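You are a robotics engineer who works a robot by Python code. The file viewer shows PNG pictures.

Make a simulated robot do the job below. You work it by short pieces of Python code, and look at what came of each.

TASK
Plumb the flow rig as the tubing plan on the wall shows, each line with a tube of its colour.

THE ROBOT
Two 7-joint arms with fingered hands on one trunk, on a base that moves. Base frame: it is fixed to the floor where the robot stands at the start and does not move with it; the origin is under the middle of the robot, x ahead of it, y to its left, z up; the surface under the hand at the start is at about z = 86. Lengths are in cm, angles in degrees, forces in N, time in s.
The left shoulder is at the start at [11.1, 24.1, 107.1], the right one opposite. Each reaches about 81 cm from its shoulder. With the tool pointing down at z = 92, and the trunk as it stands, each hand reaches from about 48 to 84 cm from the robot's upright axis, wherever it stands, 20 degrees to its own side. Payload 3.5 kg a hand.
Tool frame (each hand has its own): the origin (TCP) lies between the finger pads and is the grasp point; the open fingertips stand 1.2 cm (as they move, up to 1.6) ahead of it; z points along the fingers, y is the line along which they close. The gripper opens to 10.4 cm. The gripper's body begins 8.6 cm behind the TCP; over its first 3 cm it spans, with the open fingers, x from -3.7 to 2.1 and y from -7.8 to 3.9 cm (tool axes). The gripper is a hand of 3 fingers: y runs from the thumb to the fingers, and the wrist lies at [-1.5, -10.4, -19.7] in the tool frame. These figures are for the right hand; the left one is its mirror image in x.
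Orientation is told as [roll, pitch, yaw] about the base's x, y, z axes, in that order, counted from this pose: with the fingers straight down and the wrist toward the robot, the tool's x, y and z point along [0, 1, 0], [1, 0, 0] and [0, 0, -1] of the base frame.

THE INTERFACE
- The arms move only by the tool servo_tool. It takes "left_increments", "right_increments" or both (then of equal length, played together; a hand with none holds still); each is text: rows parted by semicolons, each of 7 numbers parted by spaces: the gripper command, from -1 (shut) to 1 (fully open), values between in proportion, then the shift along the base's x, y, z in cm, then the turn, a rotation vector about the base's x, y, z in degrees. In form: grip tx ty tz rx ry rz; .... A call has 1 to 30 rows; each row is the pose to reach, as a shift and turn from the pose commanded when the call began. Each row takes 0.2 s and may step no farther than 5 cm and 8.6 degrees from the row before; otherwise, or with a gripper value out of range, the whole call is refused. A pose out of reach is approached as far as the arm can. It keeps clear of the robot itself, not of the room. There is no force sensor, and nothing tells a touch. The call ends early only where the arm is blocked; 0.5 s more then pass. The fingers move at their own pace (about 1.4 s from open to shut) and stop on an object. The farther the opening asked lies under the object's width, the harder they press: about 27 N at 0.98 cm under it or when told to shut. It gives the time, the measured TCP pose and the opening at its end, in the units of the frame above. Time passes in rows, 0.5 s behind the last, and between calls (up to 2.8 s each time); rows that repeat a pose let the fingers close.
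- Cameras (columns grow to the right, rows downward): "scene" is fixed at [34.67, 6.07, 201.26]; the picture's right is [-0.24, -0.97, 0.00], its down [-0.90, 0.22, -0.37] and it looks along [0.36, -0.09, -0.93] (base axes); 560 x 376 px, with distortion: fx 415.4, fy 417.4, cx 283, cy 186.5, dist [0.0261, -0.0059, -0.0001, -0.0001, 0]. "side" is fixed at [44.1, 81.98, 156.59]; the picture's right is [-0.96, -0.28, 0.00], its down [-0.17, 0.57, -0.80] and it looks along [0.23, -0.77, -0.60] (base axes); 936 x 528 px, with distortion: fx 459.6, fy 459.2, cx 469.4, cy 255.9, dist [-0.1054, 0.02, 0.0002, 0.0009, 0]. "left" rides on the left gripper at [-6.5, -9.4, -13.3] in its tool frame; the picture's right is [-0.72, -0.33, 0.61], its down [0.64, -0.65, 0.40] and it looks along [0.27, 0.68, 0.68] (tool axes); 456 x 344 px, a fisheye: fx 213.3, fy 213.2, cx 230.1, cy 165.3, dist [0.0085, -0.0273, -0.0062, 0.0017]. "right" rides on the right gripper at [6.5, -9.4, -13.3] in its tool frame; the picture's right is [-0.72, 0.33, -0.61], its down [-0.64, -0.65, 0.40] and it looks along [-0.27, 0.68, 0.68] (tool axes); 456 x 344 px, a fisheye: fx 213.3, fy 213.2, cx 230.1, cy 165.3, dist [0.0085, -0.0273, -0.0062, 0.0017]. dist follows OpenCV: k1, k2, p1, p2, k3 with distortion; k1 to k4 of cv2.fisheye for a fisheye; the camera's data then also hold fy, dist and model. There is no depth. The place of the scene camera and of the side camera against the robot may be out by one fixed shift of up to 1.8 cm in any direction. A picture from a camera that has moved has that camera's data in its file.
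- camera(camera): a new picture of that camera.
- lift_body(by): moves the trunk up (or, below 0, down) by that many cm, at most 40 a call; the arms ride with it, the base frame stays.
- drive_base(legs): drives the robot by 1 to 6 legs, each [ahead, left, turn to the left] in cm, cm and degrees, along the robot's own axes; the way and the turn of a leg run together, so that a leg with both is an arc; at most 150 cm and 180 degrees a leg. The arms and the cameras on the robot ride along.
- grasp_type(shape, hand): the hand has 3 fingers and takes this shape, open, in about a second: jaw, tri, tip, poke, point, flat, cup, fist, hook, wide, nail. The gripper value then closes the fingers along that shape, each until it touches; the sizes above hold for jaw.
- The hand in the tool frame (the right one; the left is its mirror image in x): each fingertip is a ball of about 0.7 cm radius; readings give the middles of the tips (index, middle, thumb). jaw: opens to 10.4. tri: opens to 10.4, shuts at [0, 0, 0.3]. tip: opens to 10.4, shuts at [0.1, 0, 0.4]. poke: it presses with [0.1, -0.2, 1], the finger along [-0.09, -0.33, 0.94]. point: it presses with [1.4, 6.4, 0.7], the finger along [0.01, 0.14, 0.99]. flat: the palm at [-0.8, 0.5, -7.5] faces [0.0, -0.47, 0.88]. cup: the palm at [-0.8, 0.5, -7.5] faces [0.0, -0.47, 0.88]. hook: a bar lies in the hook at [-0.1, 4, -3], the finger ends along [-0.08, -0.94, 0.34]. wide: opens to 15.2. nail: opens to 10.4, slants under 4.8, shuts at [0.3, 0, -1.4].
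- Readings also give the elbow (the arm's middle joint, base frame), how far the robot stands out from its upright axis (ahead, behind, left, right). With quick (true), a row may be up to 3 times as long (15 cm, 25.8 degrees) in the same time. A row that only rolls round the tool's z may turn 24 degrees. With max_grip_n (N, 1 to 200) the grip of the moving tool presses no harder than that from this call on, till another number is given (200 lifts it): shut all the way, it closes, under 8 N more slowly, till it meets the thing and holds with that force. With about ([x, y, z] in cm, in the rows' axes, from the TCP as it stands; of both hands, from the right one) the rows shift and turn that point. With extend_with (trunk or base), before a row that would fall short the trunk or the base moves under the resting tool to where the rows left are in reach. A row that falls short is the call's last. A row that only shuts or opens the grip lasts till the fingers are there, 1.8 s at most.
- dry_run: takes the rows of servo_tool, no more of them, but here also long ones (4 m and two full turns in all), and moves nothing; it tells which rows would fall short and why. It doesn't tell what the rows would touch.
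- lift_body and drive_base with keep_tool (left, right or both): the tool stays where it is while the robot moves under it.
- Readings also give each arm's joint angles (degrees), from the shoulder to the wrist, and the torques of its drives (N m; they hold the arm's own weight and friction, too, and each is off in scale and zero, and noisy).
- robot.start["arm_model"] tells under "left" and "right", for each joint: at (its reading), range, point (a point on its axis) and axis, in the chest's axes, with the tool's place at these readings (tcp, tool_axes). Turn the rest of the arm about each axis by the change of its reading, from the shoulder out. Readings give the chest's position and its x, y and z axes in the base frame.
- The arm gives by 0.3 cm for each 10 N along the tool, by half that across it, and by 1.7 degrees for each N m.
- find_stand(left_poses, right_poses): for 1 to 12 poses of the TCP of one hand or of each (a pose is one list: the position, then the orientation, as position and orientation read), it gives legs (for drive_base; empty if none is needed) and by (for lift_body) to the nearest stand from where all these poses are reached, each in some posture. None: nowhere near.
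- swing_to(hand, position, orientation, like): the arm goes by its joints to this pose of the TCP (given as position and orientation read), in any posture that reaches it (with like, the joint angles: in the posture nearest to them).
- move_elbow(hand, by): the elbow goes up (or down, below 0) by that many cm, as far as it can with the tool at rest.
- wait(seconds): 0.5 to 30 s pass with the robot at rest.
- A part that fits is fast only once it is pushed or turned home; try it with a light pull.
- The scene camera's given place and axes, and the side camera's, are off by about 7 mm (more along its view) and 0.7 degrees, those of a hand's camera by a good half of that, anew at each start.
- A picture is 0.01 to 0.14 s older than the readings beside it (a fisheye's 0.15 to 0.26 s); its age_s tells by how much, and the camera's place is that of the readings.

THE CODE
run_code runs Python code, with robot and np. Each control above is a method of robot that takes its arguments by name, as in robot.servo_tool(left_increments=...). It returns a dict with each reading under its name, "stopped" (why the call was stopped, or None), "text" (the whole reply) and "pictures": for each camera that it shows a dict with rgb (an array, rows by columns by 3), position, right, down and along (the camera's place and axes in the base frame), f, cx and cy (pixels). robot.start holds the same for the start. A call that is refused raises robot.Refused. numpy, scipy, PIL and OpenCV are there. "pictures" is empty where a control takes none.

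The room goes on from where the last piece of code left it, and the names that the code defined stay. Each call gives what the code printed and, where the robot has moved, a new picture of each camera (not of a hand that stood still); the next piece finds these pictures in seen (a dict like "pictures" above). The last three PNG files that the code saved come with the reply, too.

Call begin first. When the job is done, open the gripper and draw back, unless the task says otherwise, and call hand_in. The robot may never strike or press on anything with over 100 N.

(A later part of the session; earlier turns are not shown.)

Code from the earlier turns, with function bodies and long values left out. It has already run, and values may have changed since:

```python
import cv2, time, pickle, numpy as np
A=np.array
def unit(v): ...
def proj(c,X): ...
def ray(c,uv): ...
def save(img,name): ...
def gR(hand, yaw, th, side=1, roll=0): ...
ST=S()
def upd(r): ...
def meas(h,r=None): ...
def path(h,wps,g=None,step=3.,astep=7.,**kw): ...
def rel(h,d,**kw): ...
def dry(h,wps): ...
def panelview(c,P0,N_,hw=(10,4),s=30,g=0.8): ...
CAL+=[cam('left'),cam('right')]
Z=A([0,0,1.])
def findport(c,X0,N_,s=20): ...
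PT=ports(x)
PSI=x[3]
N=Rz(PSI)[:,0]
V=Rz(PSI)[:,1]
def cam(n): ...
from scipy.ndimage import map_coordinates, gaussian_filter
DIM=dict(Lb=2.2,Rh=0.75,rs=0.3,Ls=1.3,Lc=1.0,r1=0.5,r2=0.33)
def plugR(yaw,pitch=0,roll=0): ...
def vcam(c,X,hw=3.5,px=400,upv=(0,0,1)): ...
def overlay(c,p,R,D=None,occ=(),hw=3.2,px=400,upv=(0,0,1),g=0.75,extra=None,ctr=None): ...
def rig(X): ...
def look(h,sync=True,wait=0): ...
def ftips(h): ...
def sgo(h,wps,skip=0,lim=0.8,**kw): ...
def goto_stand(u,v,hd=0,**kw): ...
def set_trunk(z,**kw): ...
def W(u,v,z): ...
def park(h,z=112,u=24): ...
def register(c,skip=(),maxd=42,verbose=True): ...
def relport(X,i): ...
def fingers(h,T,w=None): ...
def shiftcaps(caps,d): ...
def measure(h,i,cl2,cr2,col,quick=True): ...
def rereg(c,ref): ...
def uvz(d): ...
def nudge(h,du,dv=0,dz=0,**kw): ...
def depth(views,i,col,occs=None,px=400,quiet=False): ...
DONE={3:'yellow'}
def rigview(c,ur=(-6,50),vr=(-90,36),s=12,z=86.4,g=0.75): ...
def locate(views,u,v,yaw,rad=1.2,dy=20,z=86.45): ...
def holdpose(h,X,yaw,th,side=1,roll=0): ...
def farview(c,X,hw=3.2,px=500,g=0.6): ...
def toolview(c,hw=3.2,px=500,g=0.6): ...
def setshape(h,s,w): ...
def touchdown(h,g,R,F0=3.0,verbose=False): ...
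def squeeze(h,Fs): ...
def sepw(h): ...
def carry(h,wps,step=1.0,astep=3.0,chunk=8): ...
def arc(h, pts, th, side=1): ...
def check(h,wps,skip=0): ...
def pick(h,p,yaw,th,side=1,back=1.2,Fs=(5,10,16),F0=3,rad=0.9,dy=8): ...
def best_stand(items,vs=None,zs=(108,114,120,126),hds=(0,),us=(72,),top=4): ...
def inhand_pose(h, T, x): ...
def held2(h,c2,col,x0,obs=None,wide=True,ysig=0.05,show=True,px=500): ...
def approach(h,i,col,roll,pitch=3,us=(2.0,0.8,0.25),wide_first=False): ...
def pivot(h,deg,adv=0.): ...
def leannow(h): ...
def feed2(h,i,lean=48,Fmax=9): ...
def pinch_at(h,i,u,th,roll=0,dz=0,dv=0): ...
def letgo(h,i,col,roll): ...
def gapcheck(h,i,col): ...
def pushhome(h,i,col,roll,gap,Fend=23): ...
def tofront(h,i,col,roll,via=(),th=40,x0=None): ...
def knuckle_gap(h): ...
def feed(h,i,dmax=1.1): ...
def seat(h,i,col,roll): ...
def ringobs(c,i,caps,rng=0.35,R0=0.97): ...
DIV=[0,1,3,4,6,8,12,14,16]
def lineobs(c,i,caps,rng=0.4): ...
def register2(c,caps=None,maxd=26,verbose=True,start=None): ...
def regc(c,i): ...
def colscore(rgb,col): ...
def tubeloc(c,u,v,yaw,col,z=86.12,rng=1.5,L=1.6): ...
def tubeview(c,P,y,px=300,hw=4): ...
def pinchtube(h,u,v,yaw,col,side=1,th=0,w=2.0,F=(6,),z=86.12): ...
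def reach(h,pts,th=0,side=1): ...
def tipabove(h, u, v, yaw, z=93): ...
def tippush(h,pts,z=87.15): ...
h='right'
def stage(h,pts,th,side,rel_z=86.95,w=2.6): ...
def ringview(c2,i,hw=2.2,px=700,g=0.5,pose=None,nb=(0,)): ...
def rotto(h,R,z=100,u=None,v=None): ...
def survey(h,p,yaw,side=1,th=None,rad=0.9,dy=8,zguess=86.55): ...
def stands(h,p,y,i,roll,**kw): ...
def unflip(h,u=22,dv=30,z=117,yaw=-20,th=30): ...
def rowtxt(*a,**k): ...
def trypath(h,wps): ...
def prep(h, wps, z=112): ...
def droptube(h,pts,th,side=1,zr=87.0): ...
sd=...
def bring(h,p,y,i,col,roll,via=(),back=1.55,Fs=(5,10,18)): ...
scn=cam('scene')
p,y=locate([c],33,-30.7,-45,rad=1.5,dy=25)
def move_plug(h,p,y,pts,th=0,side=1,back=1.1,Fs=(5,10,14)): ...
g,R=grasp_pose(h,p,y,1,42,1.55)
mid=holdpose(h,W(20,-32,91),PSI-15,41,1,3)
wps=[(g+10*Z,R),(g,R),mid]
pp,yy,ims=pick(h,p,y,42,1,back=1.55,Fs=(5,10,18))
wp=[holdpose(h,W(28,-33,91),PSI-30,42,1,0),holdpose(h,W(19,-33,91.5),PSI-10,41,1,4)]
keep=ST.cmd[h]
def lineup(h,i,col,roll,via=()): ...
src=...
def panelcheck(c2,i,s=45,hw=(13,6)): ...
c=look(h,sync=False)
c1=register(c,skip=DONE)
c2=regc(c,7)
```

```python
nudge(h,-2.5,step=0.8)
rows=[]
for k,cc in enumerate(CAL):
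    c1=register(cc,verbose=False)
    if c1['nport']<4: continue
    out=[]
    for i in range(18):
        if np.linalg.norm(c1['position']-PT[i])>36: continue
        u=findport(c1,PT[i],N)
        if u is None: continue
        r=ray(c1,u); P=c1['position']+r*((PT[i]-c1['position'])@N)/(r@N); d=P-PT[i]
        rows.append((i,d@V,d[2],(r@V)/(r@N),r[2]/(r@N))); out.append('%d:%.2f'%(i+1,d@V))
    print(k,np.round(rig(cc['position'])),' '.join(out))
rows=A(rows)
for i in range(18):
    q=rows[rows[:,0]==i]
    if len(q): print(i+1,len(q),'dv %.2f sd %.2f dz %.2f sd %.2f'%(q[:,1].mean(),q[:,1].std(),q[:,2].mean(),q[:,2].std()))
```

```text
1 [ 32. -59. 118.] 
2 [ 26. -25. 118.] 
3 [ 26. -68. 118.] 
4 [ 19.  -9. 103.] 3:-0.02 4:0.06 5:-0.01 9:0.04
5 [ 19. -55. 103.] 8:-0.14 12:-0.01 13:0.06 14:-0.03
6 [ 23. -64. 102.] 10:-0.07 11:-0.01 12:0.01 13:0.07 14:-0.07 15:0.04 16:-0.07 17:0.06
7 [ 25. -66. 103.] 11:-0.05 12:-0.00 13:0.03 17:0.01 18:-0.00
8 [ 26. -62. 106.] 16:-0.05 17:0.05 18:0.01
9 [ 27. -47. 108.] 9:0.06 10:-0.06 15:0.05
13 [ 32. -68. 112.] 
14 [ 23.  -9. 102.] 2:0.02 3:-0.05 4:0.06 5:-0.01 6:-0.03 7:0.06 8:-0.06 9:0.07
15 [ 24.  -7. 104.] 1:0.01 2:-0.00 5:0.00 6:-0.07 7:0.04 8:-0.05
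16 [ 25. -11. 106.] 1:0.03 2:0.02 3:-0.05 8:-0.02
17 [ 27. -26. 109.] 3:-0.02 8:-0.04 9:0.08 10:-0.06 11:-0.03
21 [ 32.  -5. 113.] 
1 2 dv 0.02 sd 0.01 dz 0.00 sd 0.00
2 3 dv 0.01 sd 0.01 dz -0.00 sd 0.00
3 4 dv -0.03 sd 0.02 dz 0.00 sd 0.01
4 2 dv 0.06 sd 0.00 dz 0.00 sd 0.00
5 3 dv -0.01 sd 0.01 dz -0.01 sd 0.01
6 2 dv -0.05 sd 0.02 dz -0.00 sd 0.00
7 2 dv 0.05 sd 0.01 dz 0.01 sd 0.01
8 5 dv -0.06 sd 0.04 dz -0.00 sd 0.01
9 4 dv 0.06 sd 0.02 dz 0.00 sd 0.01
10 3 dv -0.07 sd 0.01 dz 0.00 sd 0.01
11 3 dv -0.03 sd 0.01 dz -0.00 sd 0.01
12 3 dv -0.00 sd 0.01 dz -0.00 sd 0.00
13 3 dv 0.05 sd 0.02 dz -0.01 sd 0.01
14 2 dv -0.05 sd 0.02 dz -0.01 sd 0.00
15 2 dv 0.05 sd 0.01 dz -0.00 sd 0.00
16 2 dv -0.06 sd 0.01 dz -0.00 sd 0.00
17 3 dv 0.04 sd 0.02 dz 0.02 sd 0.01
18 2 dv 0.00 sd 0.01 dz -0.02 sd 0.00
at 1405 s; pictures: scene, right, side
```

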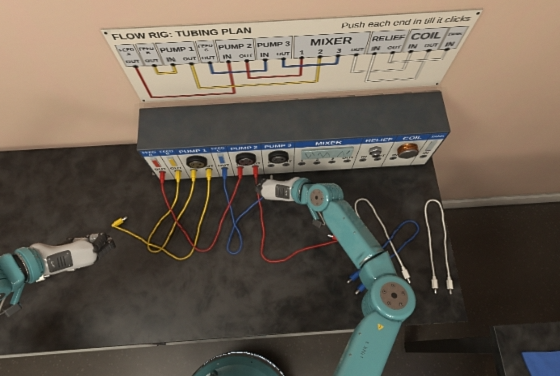

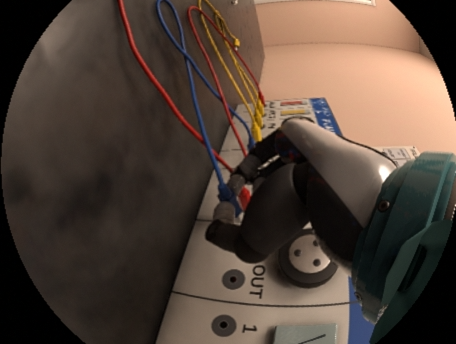

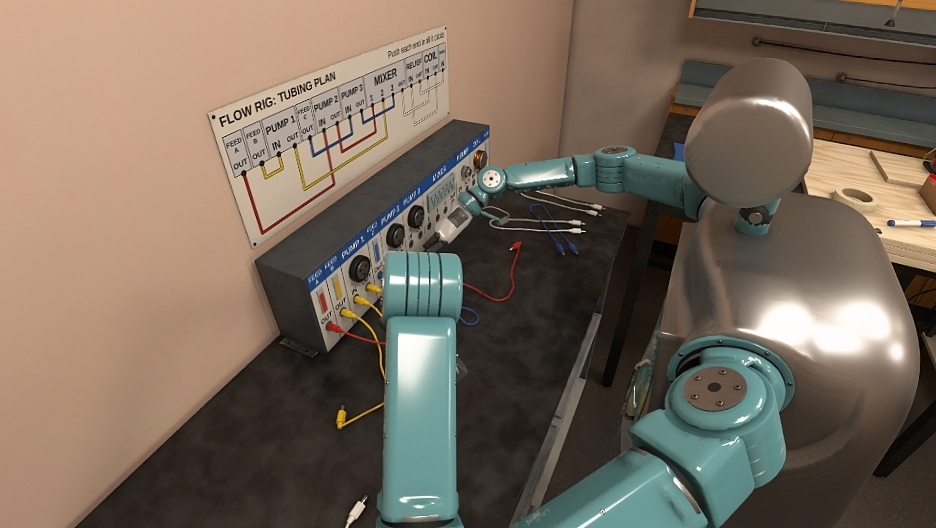

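```python
src='''
POFF=A([0,0,-.055,.055,0,-.055,.055,-.06,.06,-.075,-.025,.02,.07,-.055,.055,-.055,.055,0])
if 'PTU' not in globals(): PTU=PT.copy()
PT[:]=PTU+POFF[:,None]*V
'''
s34=open('lib34.py').read().replace("P=(PT[i]+PT[i+1])/2","P=(PTU[i]+PTU[i+1])/2").replace("(P[n:]@V+2.2)","(P[n:]@V+POFF[idx[n:]]+2.2)")
src+=s34
open('lib49.py','w').write(src); exec(src)
c=look(h,wait=0.5); c3=register2(c); c2=regc(c,7)
xm,tp,ims=held2(h,c2,'blue',ST.xh,wide=False,px=400)
ims=approach(h,7,'blue',9,pitch=3)
c2=ST.c2; ims.append(ringview(c2,7,px=400,pose=inhand_pose(h,(c2['T'][0]+c2['shift'],c2['T'][1]),ST.xh))); save(np.hstack(ims),'b.png'); save(panelcheck(c2,7),'a.png')
```

```text
register2 rings {9: 36, 10: 36} lines {9: (16, 0.0)} shift uvz [-0.03 -0.06 -0.01] rot [0.   0.02 0.02] R 1.041 rms 0.011
inhand [ 1.39 -0.17  0.02  1.24 34.35 26.26] scores [17.3 17.1 15.5 15.2 15. ] inl 34 41 tip(tool) [-2.15 -0.11  0.17] sd [0.02 0.05 0.03]
 u 2.0 tip [ 1.97 -0.07 -0.06] ports 3 shift [-0.07 -0.05  0.02] x [ 1.48 -0.17 -0.03  0.35 34.8  23.8 ]
 u 0.8 tip [ 0.83  0.11 -0.13] ports 4 shift [-0.05 -0.07 -0.03] x [ 1.54 -0.17 -0.07  0.78 35.95 27.06]
 u 0.25 tip [ 0.11 -0.02  0.02] ports 4 shift [ 0.01 -0.03  0.06] x [ 1.58 -0.16 -0.09  1.35 34.59 26.56]
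at 1409 s; pictures: scene, right, side, b.png, a.png
```

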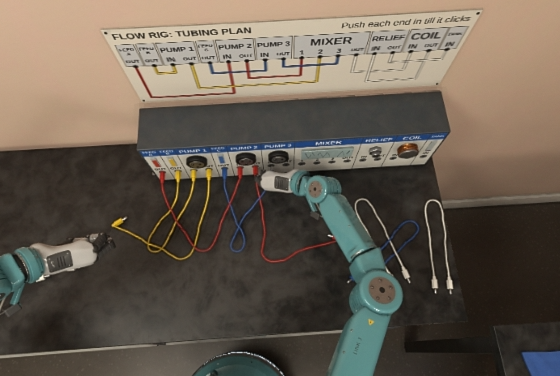

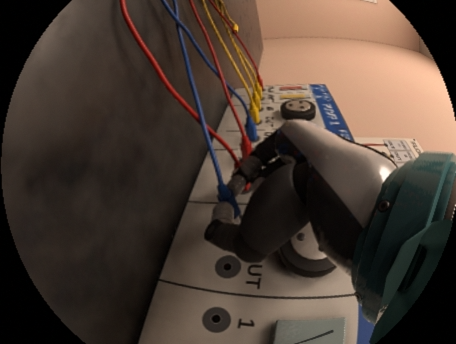

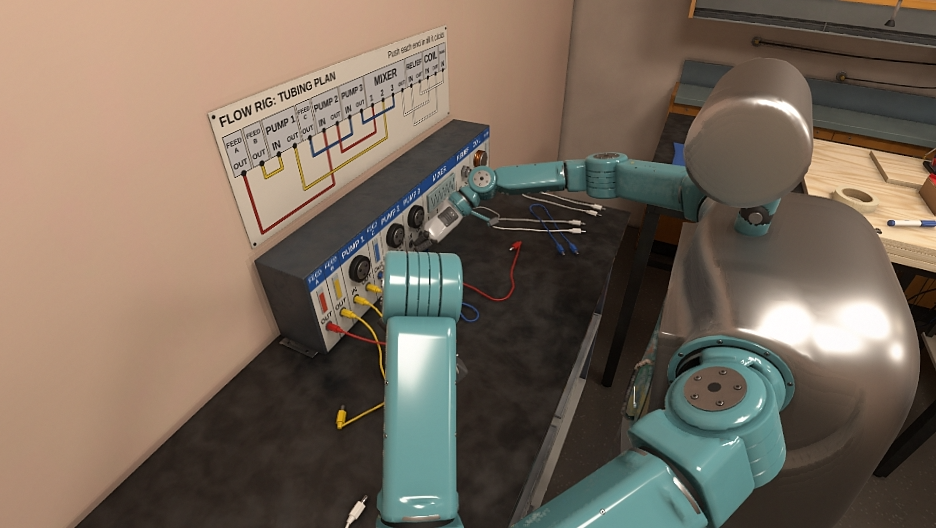

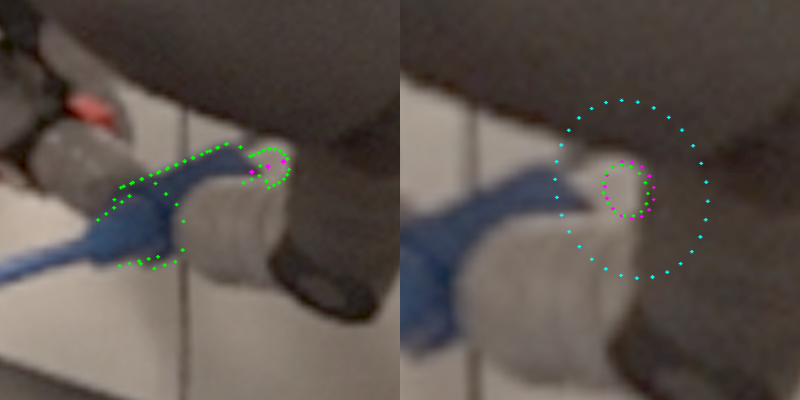

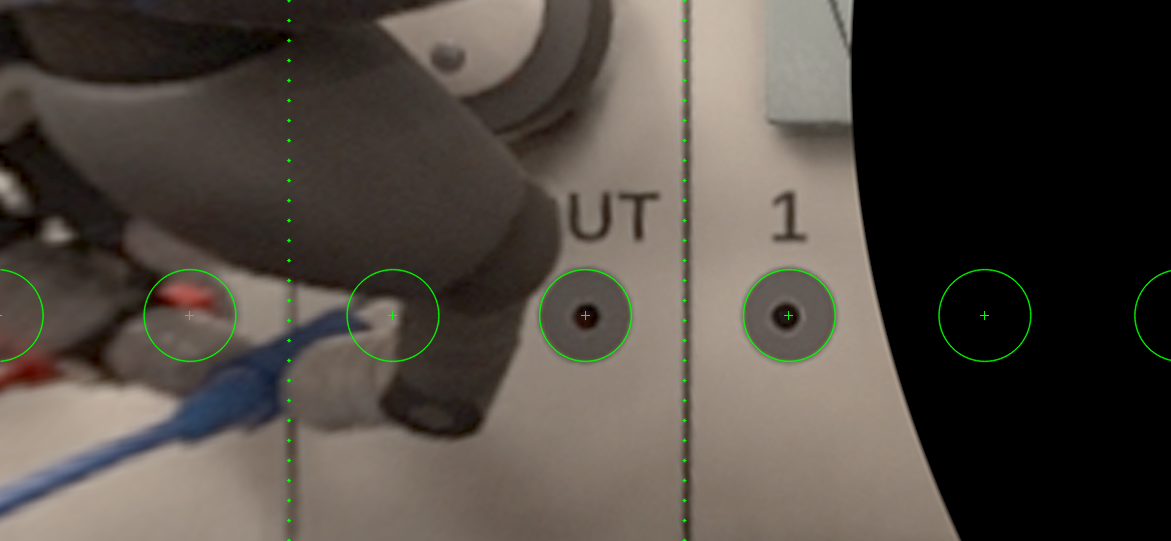

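```python
src='''
def zoomfit(h,i,px=650):
    c2=ST.c2; pose=inhand_pose(h,(c2['T'][0]+c2['shift'],c2['T'][1]),ST.xh)
    ctr=pose[0]-0.5*pose[1][:,0]; a=overlay(c2,*pose,occ=shiftcaps(fingers(h,c2['T']),c2['shift']),px=px,hw=2.2,g=0.5,ctr=ctr)
    b=vcam(c2,ctr,2.2,px)['rgb'].astype(float); b=np.clip((b-15)/(np.percentile(b,99)-15),0,1)**0.8*255
    return np.hstack([a,b.astype(np.uint8)])
'''
open('lib50.py','w').write(src); exec(src)
save(zoomfit(h,7),'a.png')
```

```text
at 1409 s; pictures: a.png
```

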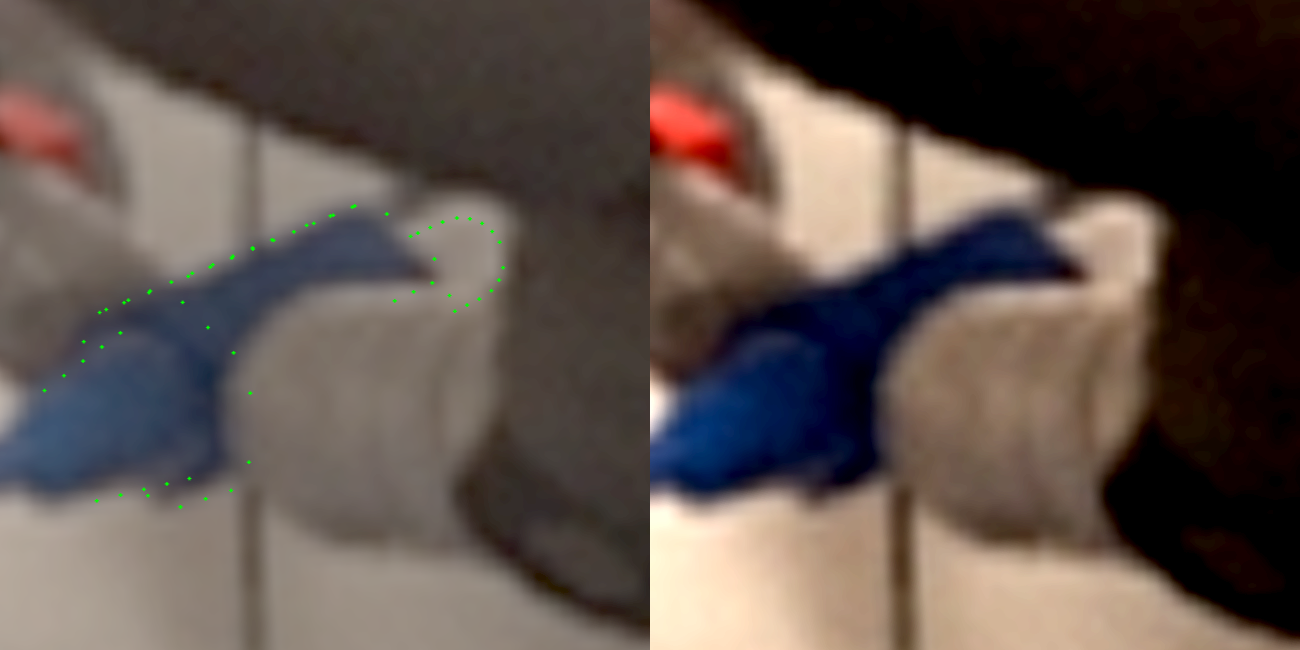

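```python
src='''
def stemtop(c2,pose,verbose=False):
    p,R=pose; a=R[:,0]; r=unit(p+1.2*a-c2['position']); e=unit(np.cross(r,a)); e=e*np.sign(e[2]); ts=np.arange(-0.05,0.85,0.02); out=[]
    f=c2['rgb'].astype(np.float32).mean(2)
    for s in (1.0,1.15,1.3,1.42):
        uv=proj(c2,p+s*a+ts[:,None]*e); g=map_coordinates(f,[uv[:,1],uv[:,0]],order=3,prefilter=True,mode='nearest'); d=-np.gradient(g)
        j=4+np.argmax(d[4:-6]); con=g[max(j-6,0)]-g[j+6]
        w=np.clip(d[max(j-6,0):j+7]-0.5*d[j],0,None); t=(w*ts[max(j-6,0):j+7]).sum()/w.sum()
        if con>12: out.append(t-DIM['rs'])
    if verbose: print('   stem edge',np.round(out,2),'e',uvz(e))
    return (float(np.median(out)) if len(out)>=2 else 0.),e
def trim(h,i,col,n=2,u=0.22):
    for k in range(n+1):
        c2=ST.c2; pose=inhand_pose(h,(c2['T'][0]+c2['shift'],c2['T'][1]),ST.xh); d,ev=stemtop(c2,pose,True)
        d=float(np.clip(d,-0.25,0.3)); tp=pose[0]+1.5*pose[1][:,0]+d*ev; e=relport(tp,i); print('  trim tip',e)
        ST.e=e
        if np.hypot(e[1],e[2])<0.08 or k==n: break
        nudge(h,e[0]-u,-e[1],-e[2]); c=look(h,sync=False,wait=0.5); ST.c2=regc(c,i)
        held2(h,ST.c2,col,ST.xh,wide=False,show=False,px=100)
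    c2=ST.c2; pose=inhand_pose(h,(c2['T'][0]+c2['shift'],c2['T'][1]),ST.xh)
    return ringview(c2,i,px=400,pose=(pose[0]+d*ev,pose[1]))
'''
open('lib51.py','w').write(src); exec(src)
im=trim(h,7,'blue'); save(im,'a.png')
```

```text
stem edge [0.08 0.12 0.12 0.11] e [-0.07  0.48  0.88]
  trim tip [0.12 0.04 0.12]
   stem edge [0.07 0.1  0.1  0.09] e [-0.08  0.48  0.87]
  trim tip [ 0.21 -0.13  0.06]
   stem edge [0.05 0.06 0.06 0.04] e [-0.09  0.5   0.86]
  trim tip [ 0.24 -0.08 -0.  ]
at 1411 s; pictures: scene, side, a.png
```

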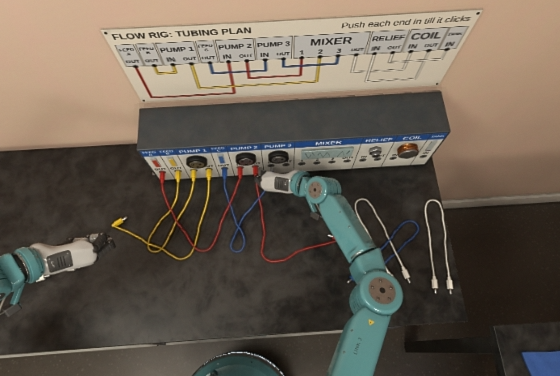

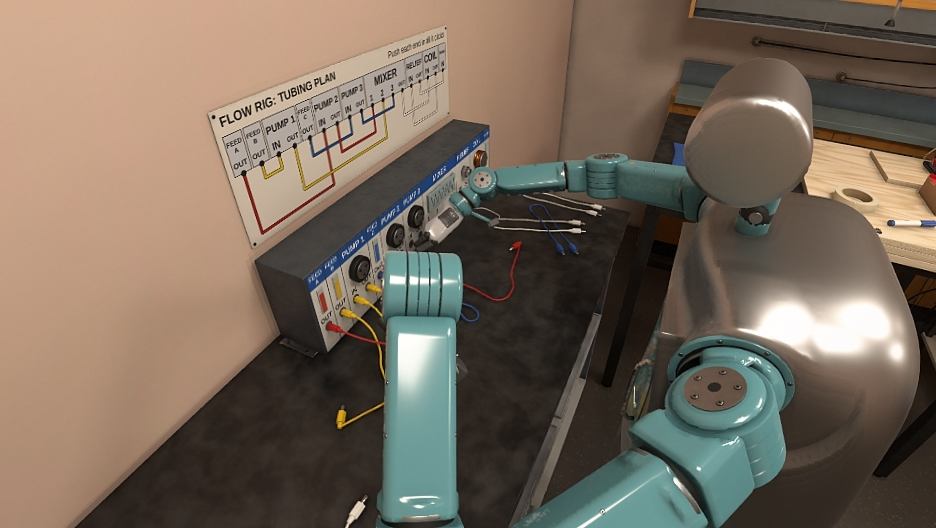

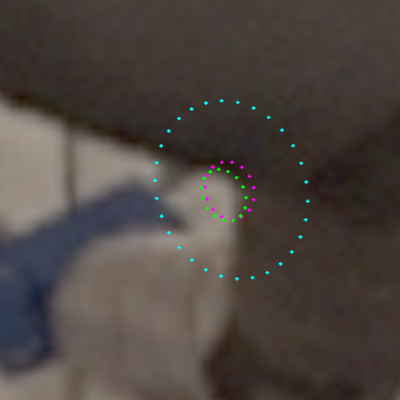

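```python
g=seat(h,7,'blue',9); print(g,DONE)
```

```text
feed [(0.03, -0.2), (0.16, 0.5), (0.41, 1.0), (0.42, 2.9), (0.65, 5.2), (0.81, 8.1), (0.89, 9.5), (1.07, 12.9)] F [-12.93   0.72  -1.43] m [1.22 0.09 0.06] lean 39 w 0.78 idx [ 0.36  0.97 -1.45] th [ 0.48 -1.24 -1.57] True
port 8 gap 1.04 roll 30 score 13 [1.1, 0.98, 0.98]
  push w 0.43 [(0.17, -0.6), (0.5, -0.3), (0.64, 0.0), (0.85, 2.5), (0.94, 5.0), (0.92, 8.4), (1.01, 10.2), (1.33, 12.2), (1.61, 9.1), (1.57, 11.8), (1.77, 16.7), (1.79, 21.1), (1.71, 25.9)] F [-25.92  -1.39   2.79] w 0.91 idx [ 0.29  0.97 -1.47] th [ 0.36 -1.13 -1.6 ]
port 8 gap 0.12 roll 36 score 14 [0.14, 0.1, 0.14]
0.11999999999999983 {3: 'yellow', 2: 'yellow', 1: 'yellow', 0: 'red', 4: 'blue', 5: 'red', 6: 'red', 7: 'blue'}
at 1447 s; pictures: scene, right, side, a.png
```

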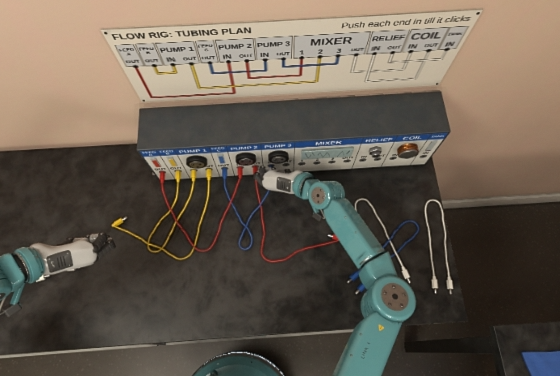

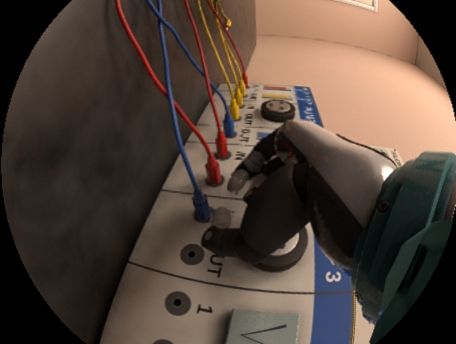

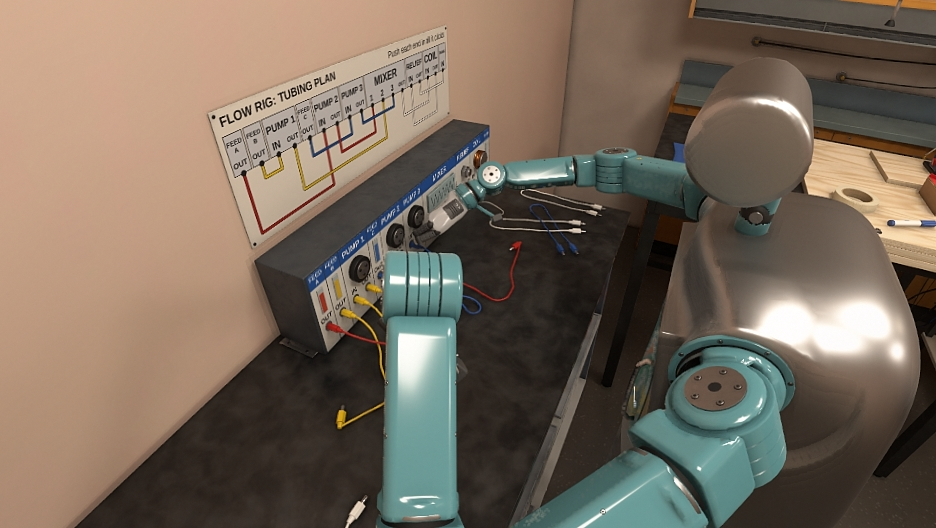

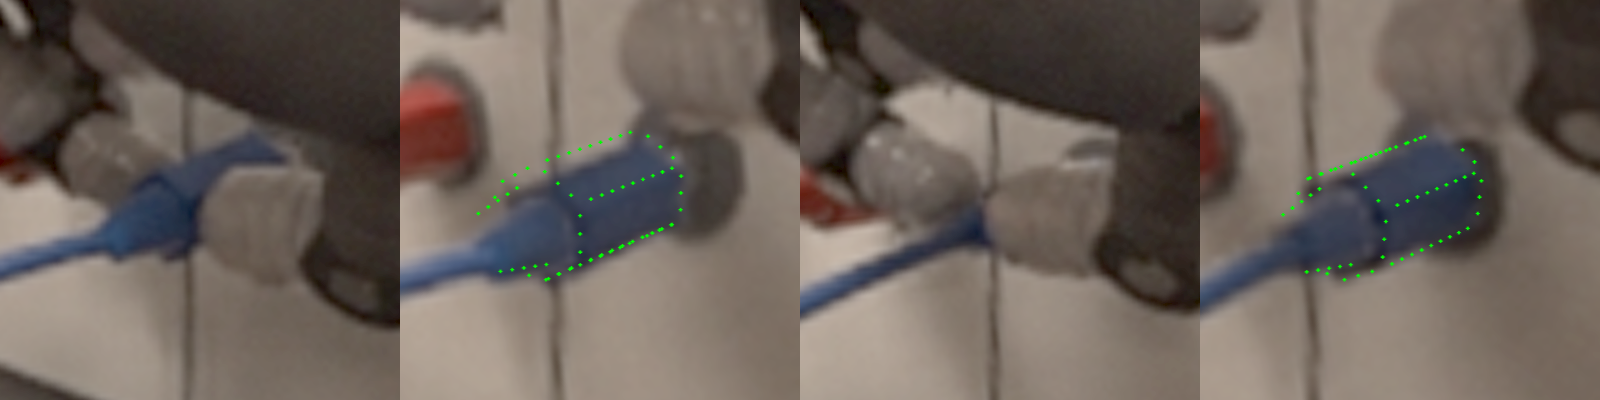

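```python
nudge(h,-6,0,5); park('left',z=114); goto_stand(72,-20)
sgo(h,[(W(16,-56,104),gR(h,PSI-30,15))]); c=look(h,wait=0.5); save(rigview(c,(2,44),(-82,-20),18),'a.png'); print(ST.r['right_joint angles'])
```

```text
drive None [ 14.99  30.01 -10.3 ] -> [14.1, 22.37, -10.3]
stand [ 71.59 -19.57] -0.70793612015113
[108.5, 67.6, -93.7, 89.9, 108.1, -58.6, -46.7]
at 1454 s; pictures: scene, right, left, side, a.png
```

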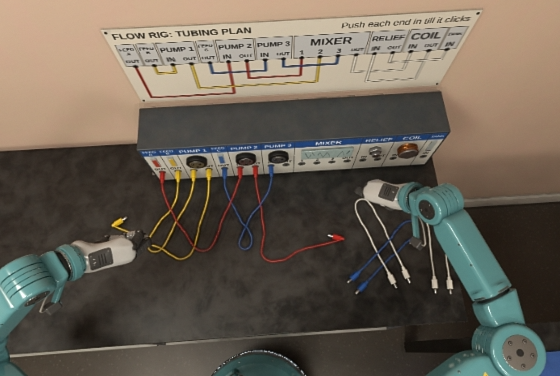

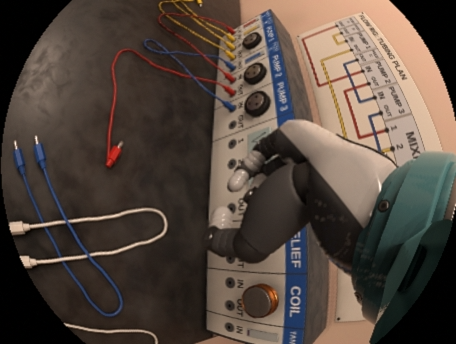

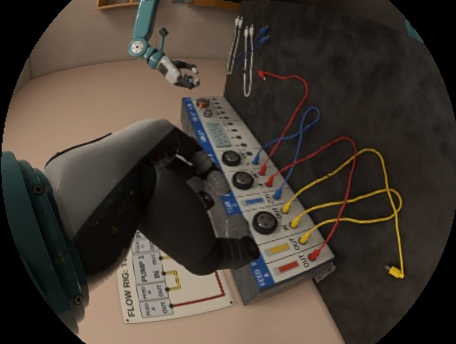

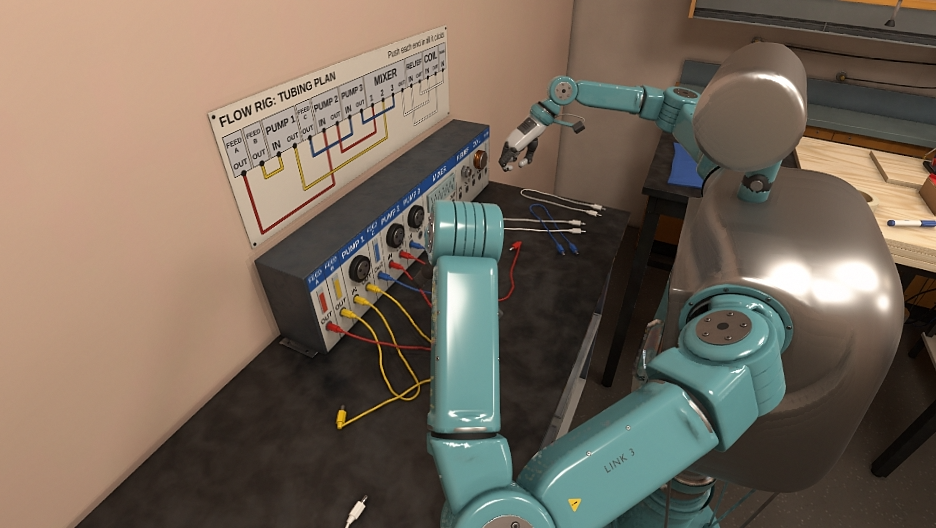

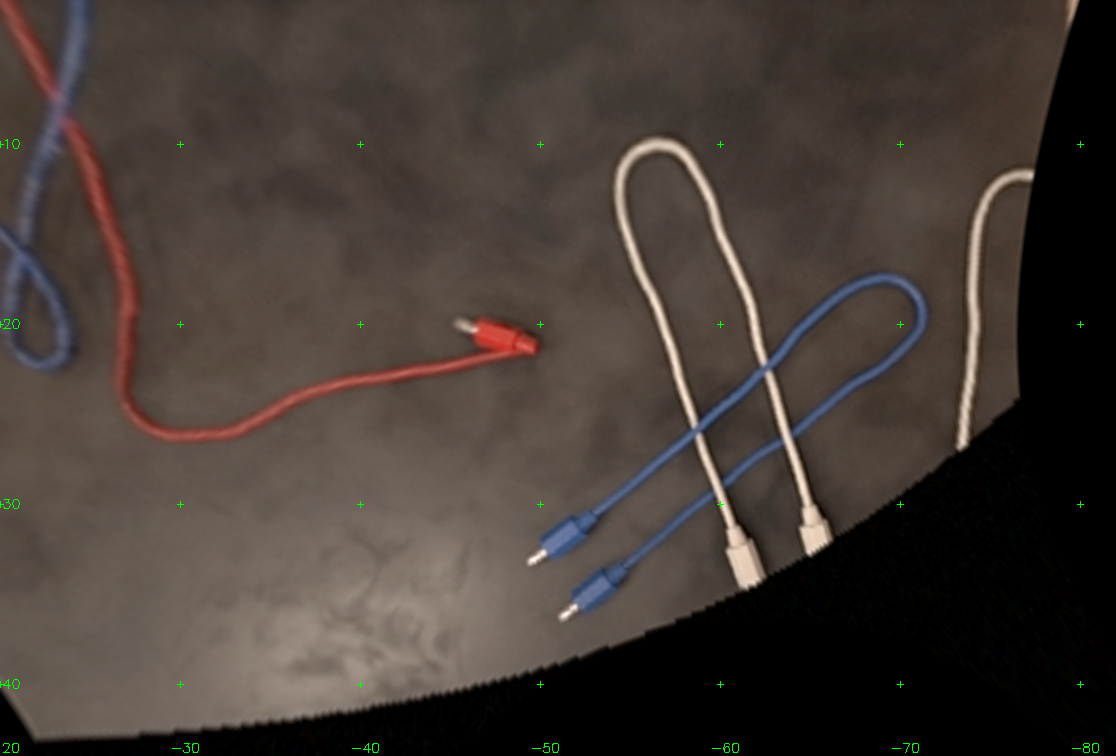

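```python
pts=[(23.5,-38,88.5,-78),(28,-28,88.5,-70),(30.5,-19,88.5,-65)]
print(reach(h,pts,0,1))
wp=arc(h,[(23.3,-39,99,-78),(23.3,-39,86.6,-78)]+pts,0)
assert prep(h,wp)
sgo(h,wp[:1])
ims=pinchtube(h,23.3,-39,-78,'red',side=1,th=0,F=(8,))
c=droptube(h,pts,0); save(np.hstack(ims),'a.png')
sgo(h,[(W(20,-40,104),gR(h,PSI-30,10))]); c=look(h,wait=0.5); save(rigview(c,(2,44),(-62,0),14),'b.png')
```

```text
[23, 19, 24]
tube [ 23.2  -38.98] -77.1 n 9
touch dz -0.30 at [0.17 0.16 0.11] F [-0.14 -0.63  3.19] w 2.04 idx [ 0.29  1.67 -1.41] th [ 0.25 -1.9  -1.54]
squeezed (8,) w 0.02 idx [ 0.48  0.45 -1.35] th [ 0.28 -0.95 -1.42]
margins [23, 19, 23] clear [20.7, -1.0] every row is in reach
at 1480 s; pictures: scene, right, side, a.png, b.png
```

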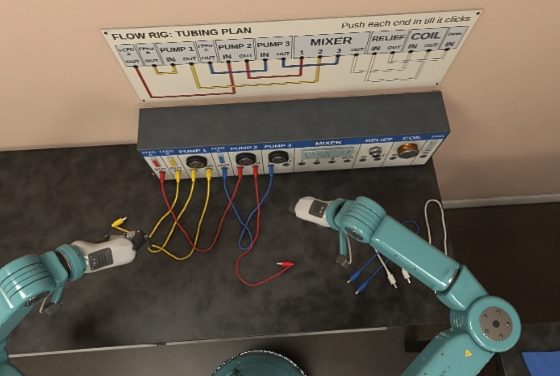

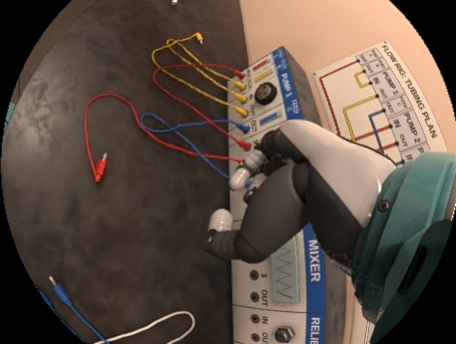

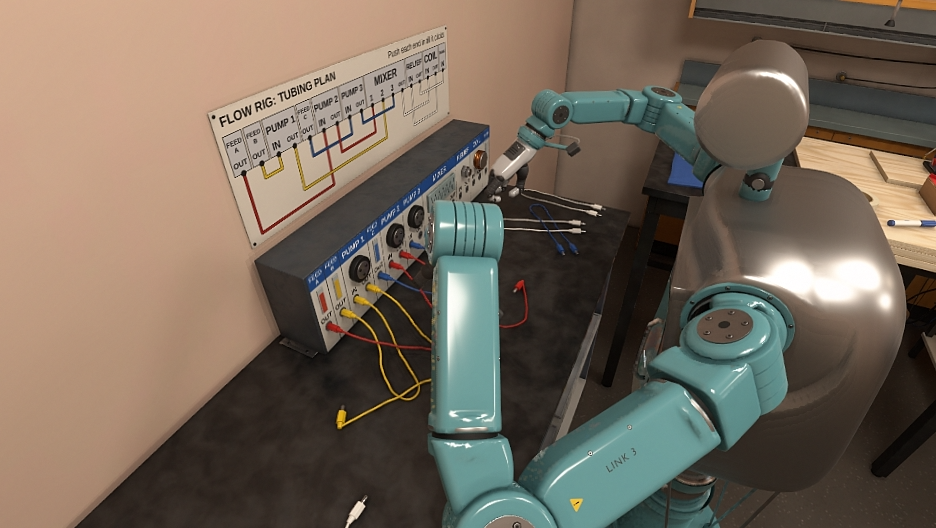

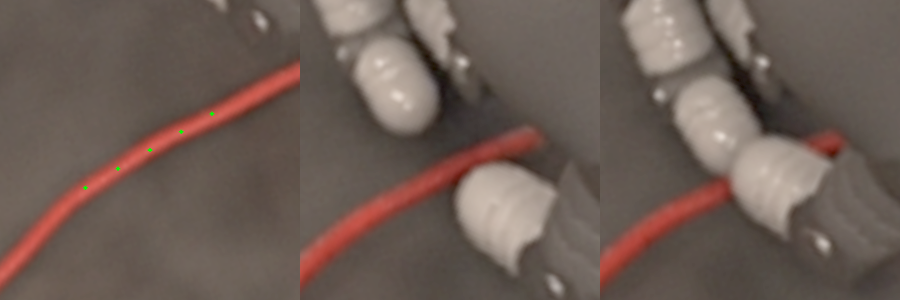

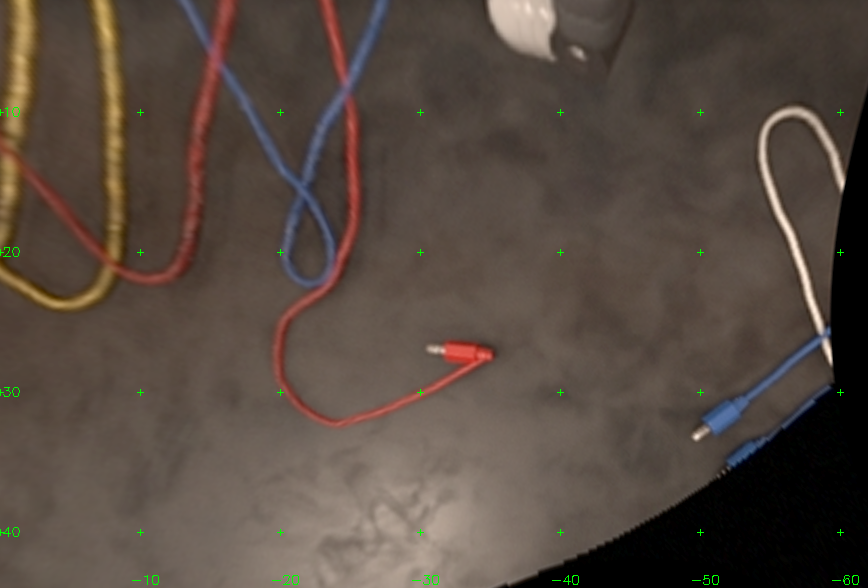

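```python
R=gR(h,PSI+0,0); print(trypath(h,[(W(27,-30,99),R),(W(28.5,-29.6,87.2),R),(W(24,-34,87.2),R)]))
c=tipabove(h,28.5,-30,90)
a=locate([c],27,-31.7,85); P,yt=tubeloc(c,30,-30,-60,'red')
save(overlay(c,a[0],plugR(a[1]),px=400,hw=4),'a.png')
```

```text
True
plug [ 27.14 -32.12] 83.5 [5.63, 47.2, 70.8]
tube [ 30.14 -30.08] -64.9 n 9
at 1489 s; pictures: scene, right, side, a.png
```

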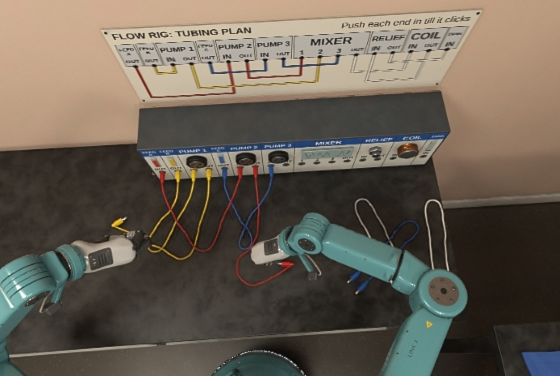

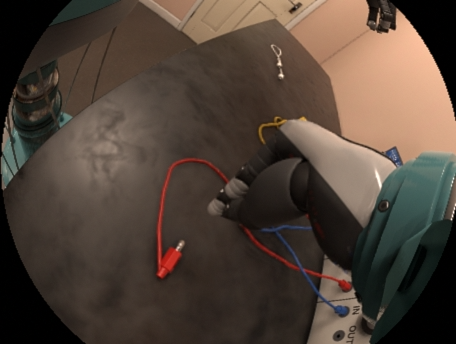

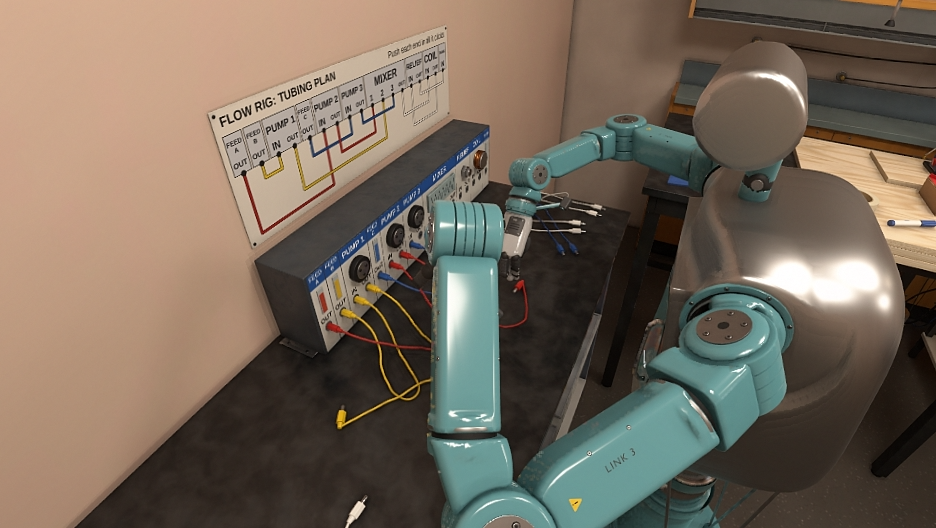

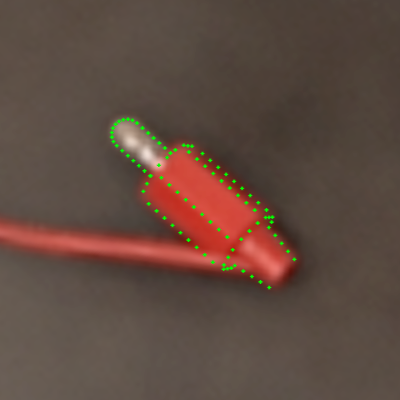

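```python
pp_=[(28.35,-30.15)]+[(27.5-r*np.cos(np.radians(a)),-35.3+r*np.sin(np.radians(a))+0.75) for a,r in ((90,4.2),(70,4.0),(50,3.9),(30,3.8),(15,3.8))]
ims=tippush(h,pp_,z=87.05); rel(h,-2*V); c=look(h,wait=0.5); save(np.hstack(ims),'a.png'); save(rigview(c,(12,44),(-50,-14),16),'b.png')
```

```text
at 1501 s; pictures: scene, right, side, a.png, b.png
```

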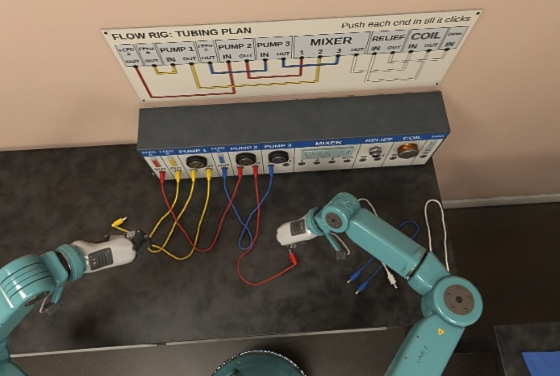

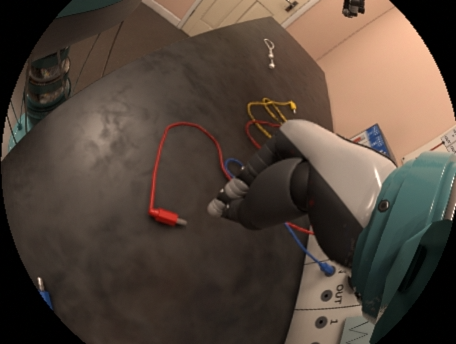

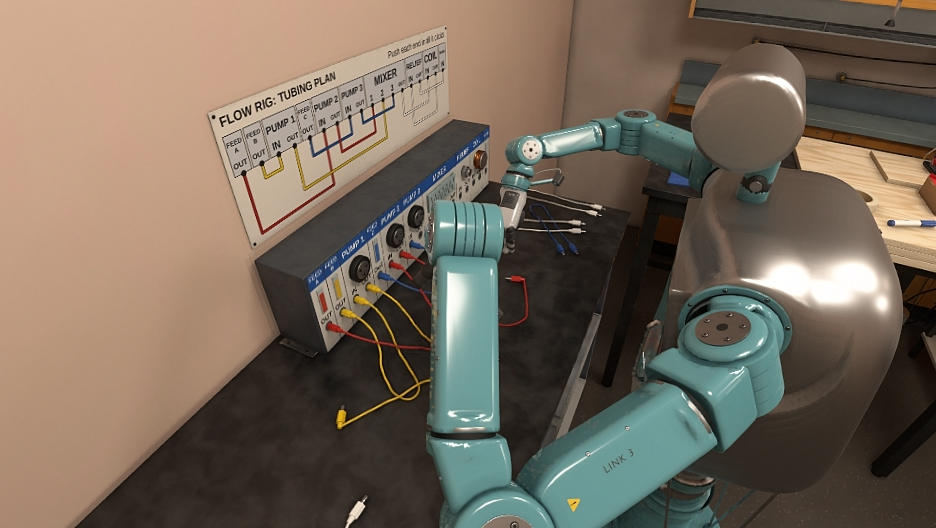

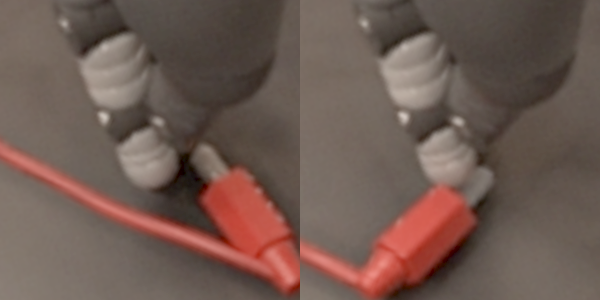

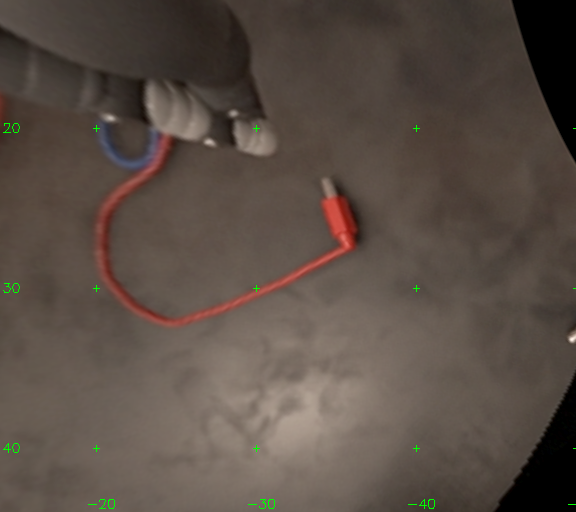

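```python
rel(h,Z*5); setshape(h,'nail',1.8)
pts=[(19,-66,90,-53),(24,-62,97,-53),(28,-59,105,-53),(29,-58,111,-50),(28,-57,118,-45),(12,-47,118,50),(20,-47,113,55),(32,-48,103,55),(38,-49,88.5,55)]
print(reach(h,pts,0,1))
wp=arc(h,[(18.6,-66.3,99,-53),(18.6,-66.3,86.6,-53)]+pts,0)
assert prep(h,wp)
sgo(h,wp[:1])
ims=pinchtube(h,18.6,-66.3,-53,'blue',side=1,th=0,F=(8,12),w=1.8); save(np.hstack(ims),'a.png')
wp=arc(h,pts[:3],0)
if check(h,wp): path(h,wp,step=0.8,astep=4)
upd(robot.wait(seconds=1)); sd=cam('side'); scn=cam('scene'); save(np.hstack([farview(sd,W(28,-60,95),20,500),farview(scn,W(28,-60,92),20,500)]),'b.png')
```

```text
[56, 46, 33, 34, 40, -99, -1, 23, 35]
prep: right hand would fall short: row 12, 13, 14 (row 12: joint 6 at its end (1 is at the shoulder); short by 1.3 cm and 7.0 degrees; another posture of the arm reac
swing margin (np.float64(-23.9196433069842), array([ 129.88,   71.  , -106.3 ,   73.47,  117.03,  -75.54,  -35.59]))
Traceback (most recent call last):
  File "code161", line 5, in <module>
    assert prep(h,wp)
           ~~~~^^^^^^
Halt
at 1507 s; pictures: scene, right, side
```

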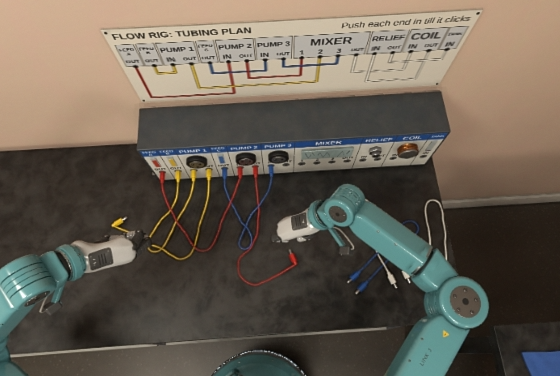

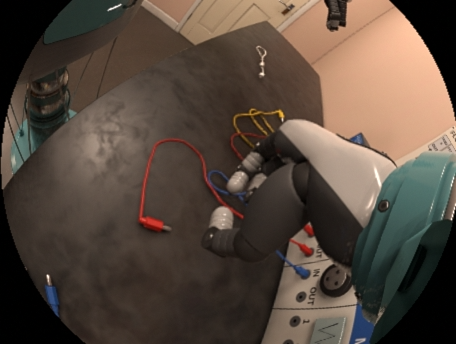

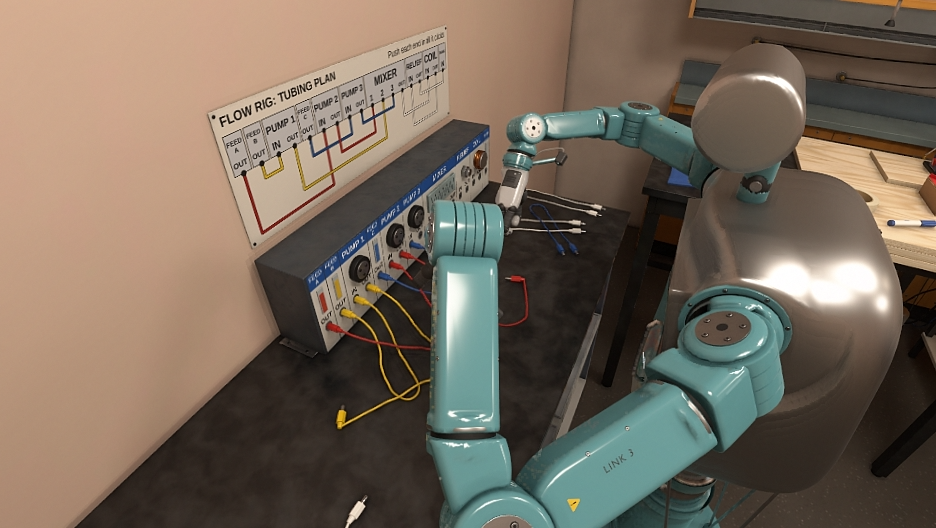

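```python
pts=[(19,-66,90,-53),(24,-62,97,-53),(28,-59,105,-53),(29,-58,111,-53),(28,-57,118,-53),(11,-46,118,-75),(20,-46,113,-75),(32,-46,103,-75),(38,-46,88.5,-70)]
print(reach(h,pts,0,1))
wp=arc(h,[(18.6,-66.3,99,-53),(18.6,-66.3,86.6,-53)]+pts,0)
print(dry(h,wp)['text'][:200])
print(best_stand([(h,*t) for t in wp],vs=range(-35,0,5),zs=(118,124,130),us=(72,76,80),top=5))
```

```text
[56, 46, 33, 33, 41, 44, 35, 2, -3]
right hand would fall short: row 15, 16 (row 15: joint 4 at its end (1 is at the shoulder); short by 5.0 cm and 1.0 degrees; the last pose is in reach with the trunk moved by 5.0 cm; with extend_with 
[(21, 80, -35, 0, 124), (20, 76, -35, 0, 130), (19, 80, -30, 0, 124), (17, 76, -30, 0, 130), (14, 76, -35, 0, 124)]
at 1507 s; pictures: scene, side
```

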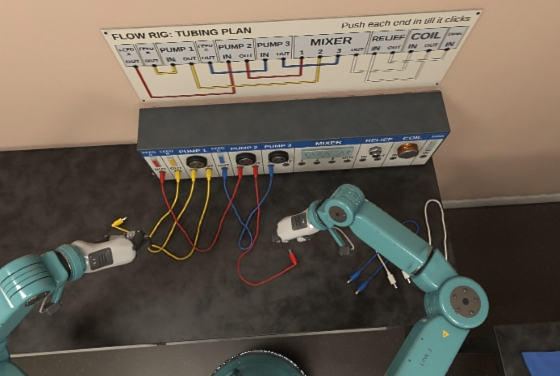

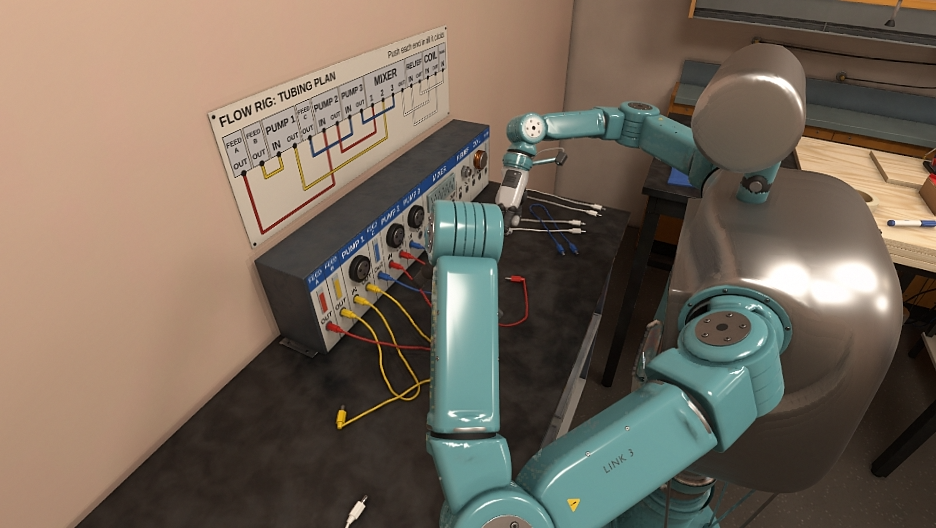

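```python
goto_stand(78,-31); set_trunk(124)
assert prep(h,wp)
sgo(h,wp[:1])
ims=pinchtube(h,18.6,-66.3,-53,'blue',side=1,th=0,F=(8,12),w=1.8); save(np.hstack(ims),'a.png')
wp=arc(h,pts[:3],0)
if check(h,wp): path(h,wp,step=0.8,astep=4)
upd(robot.wait(seconds=1)); sd=cam('side'); scn=cam('scene'); save(np.hstack([farview(sd,W(28,-60,95),20,500),farview(scn,W(28,-60,92),20,500)]),'b.png')
```

```text
drive None [ 14.09  22.34 -10.3 ] -> [5.47, 11.92, -10.4]
stand [ 78.36 -31.31] -0.8079361201511297
lift None [9.22, 11.04, 123.99] [0.9781, -0.1809, -0.1026] [-33.4, 42.1]
tube [ 18.54 -66.25] -52.8 n 9
touch dz -0.10 at [0.07 0.11 0.08] F [0.19 0.38 4.59] w 1.80 idx [ 0.33  1.57 -1.36] th [ 0.11 -1.74 -1.42]
squeezed (8, 12) w 0.02 idx [ 0.38  0.55 -1.46] th [ 0.24 -0.81 -1.49]
margins [45, 54, 38] clear [40.8, -0.2] every row is in reach
at 1532 s; pictures: scene, right, left, side, a.png, b.png
```

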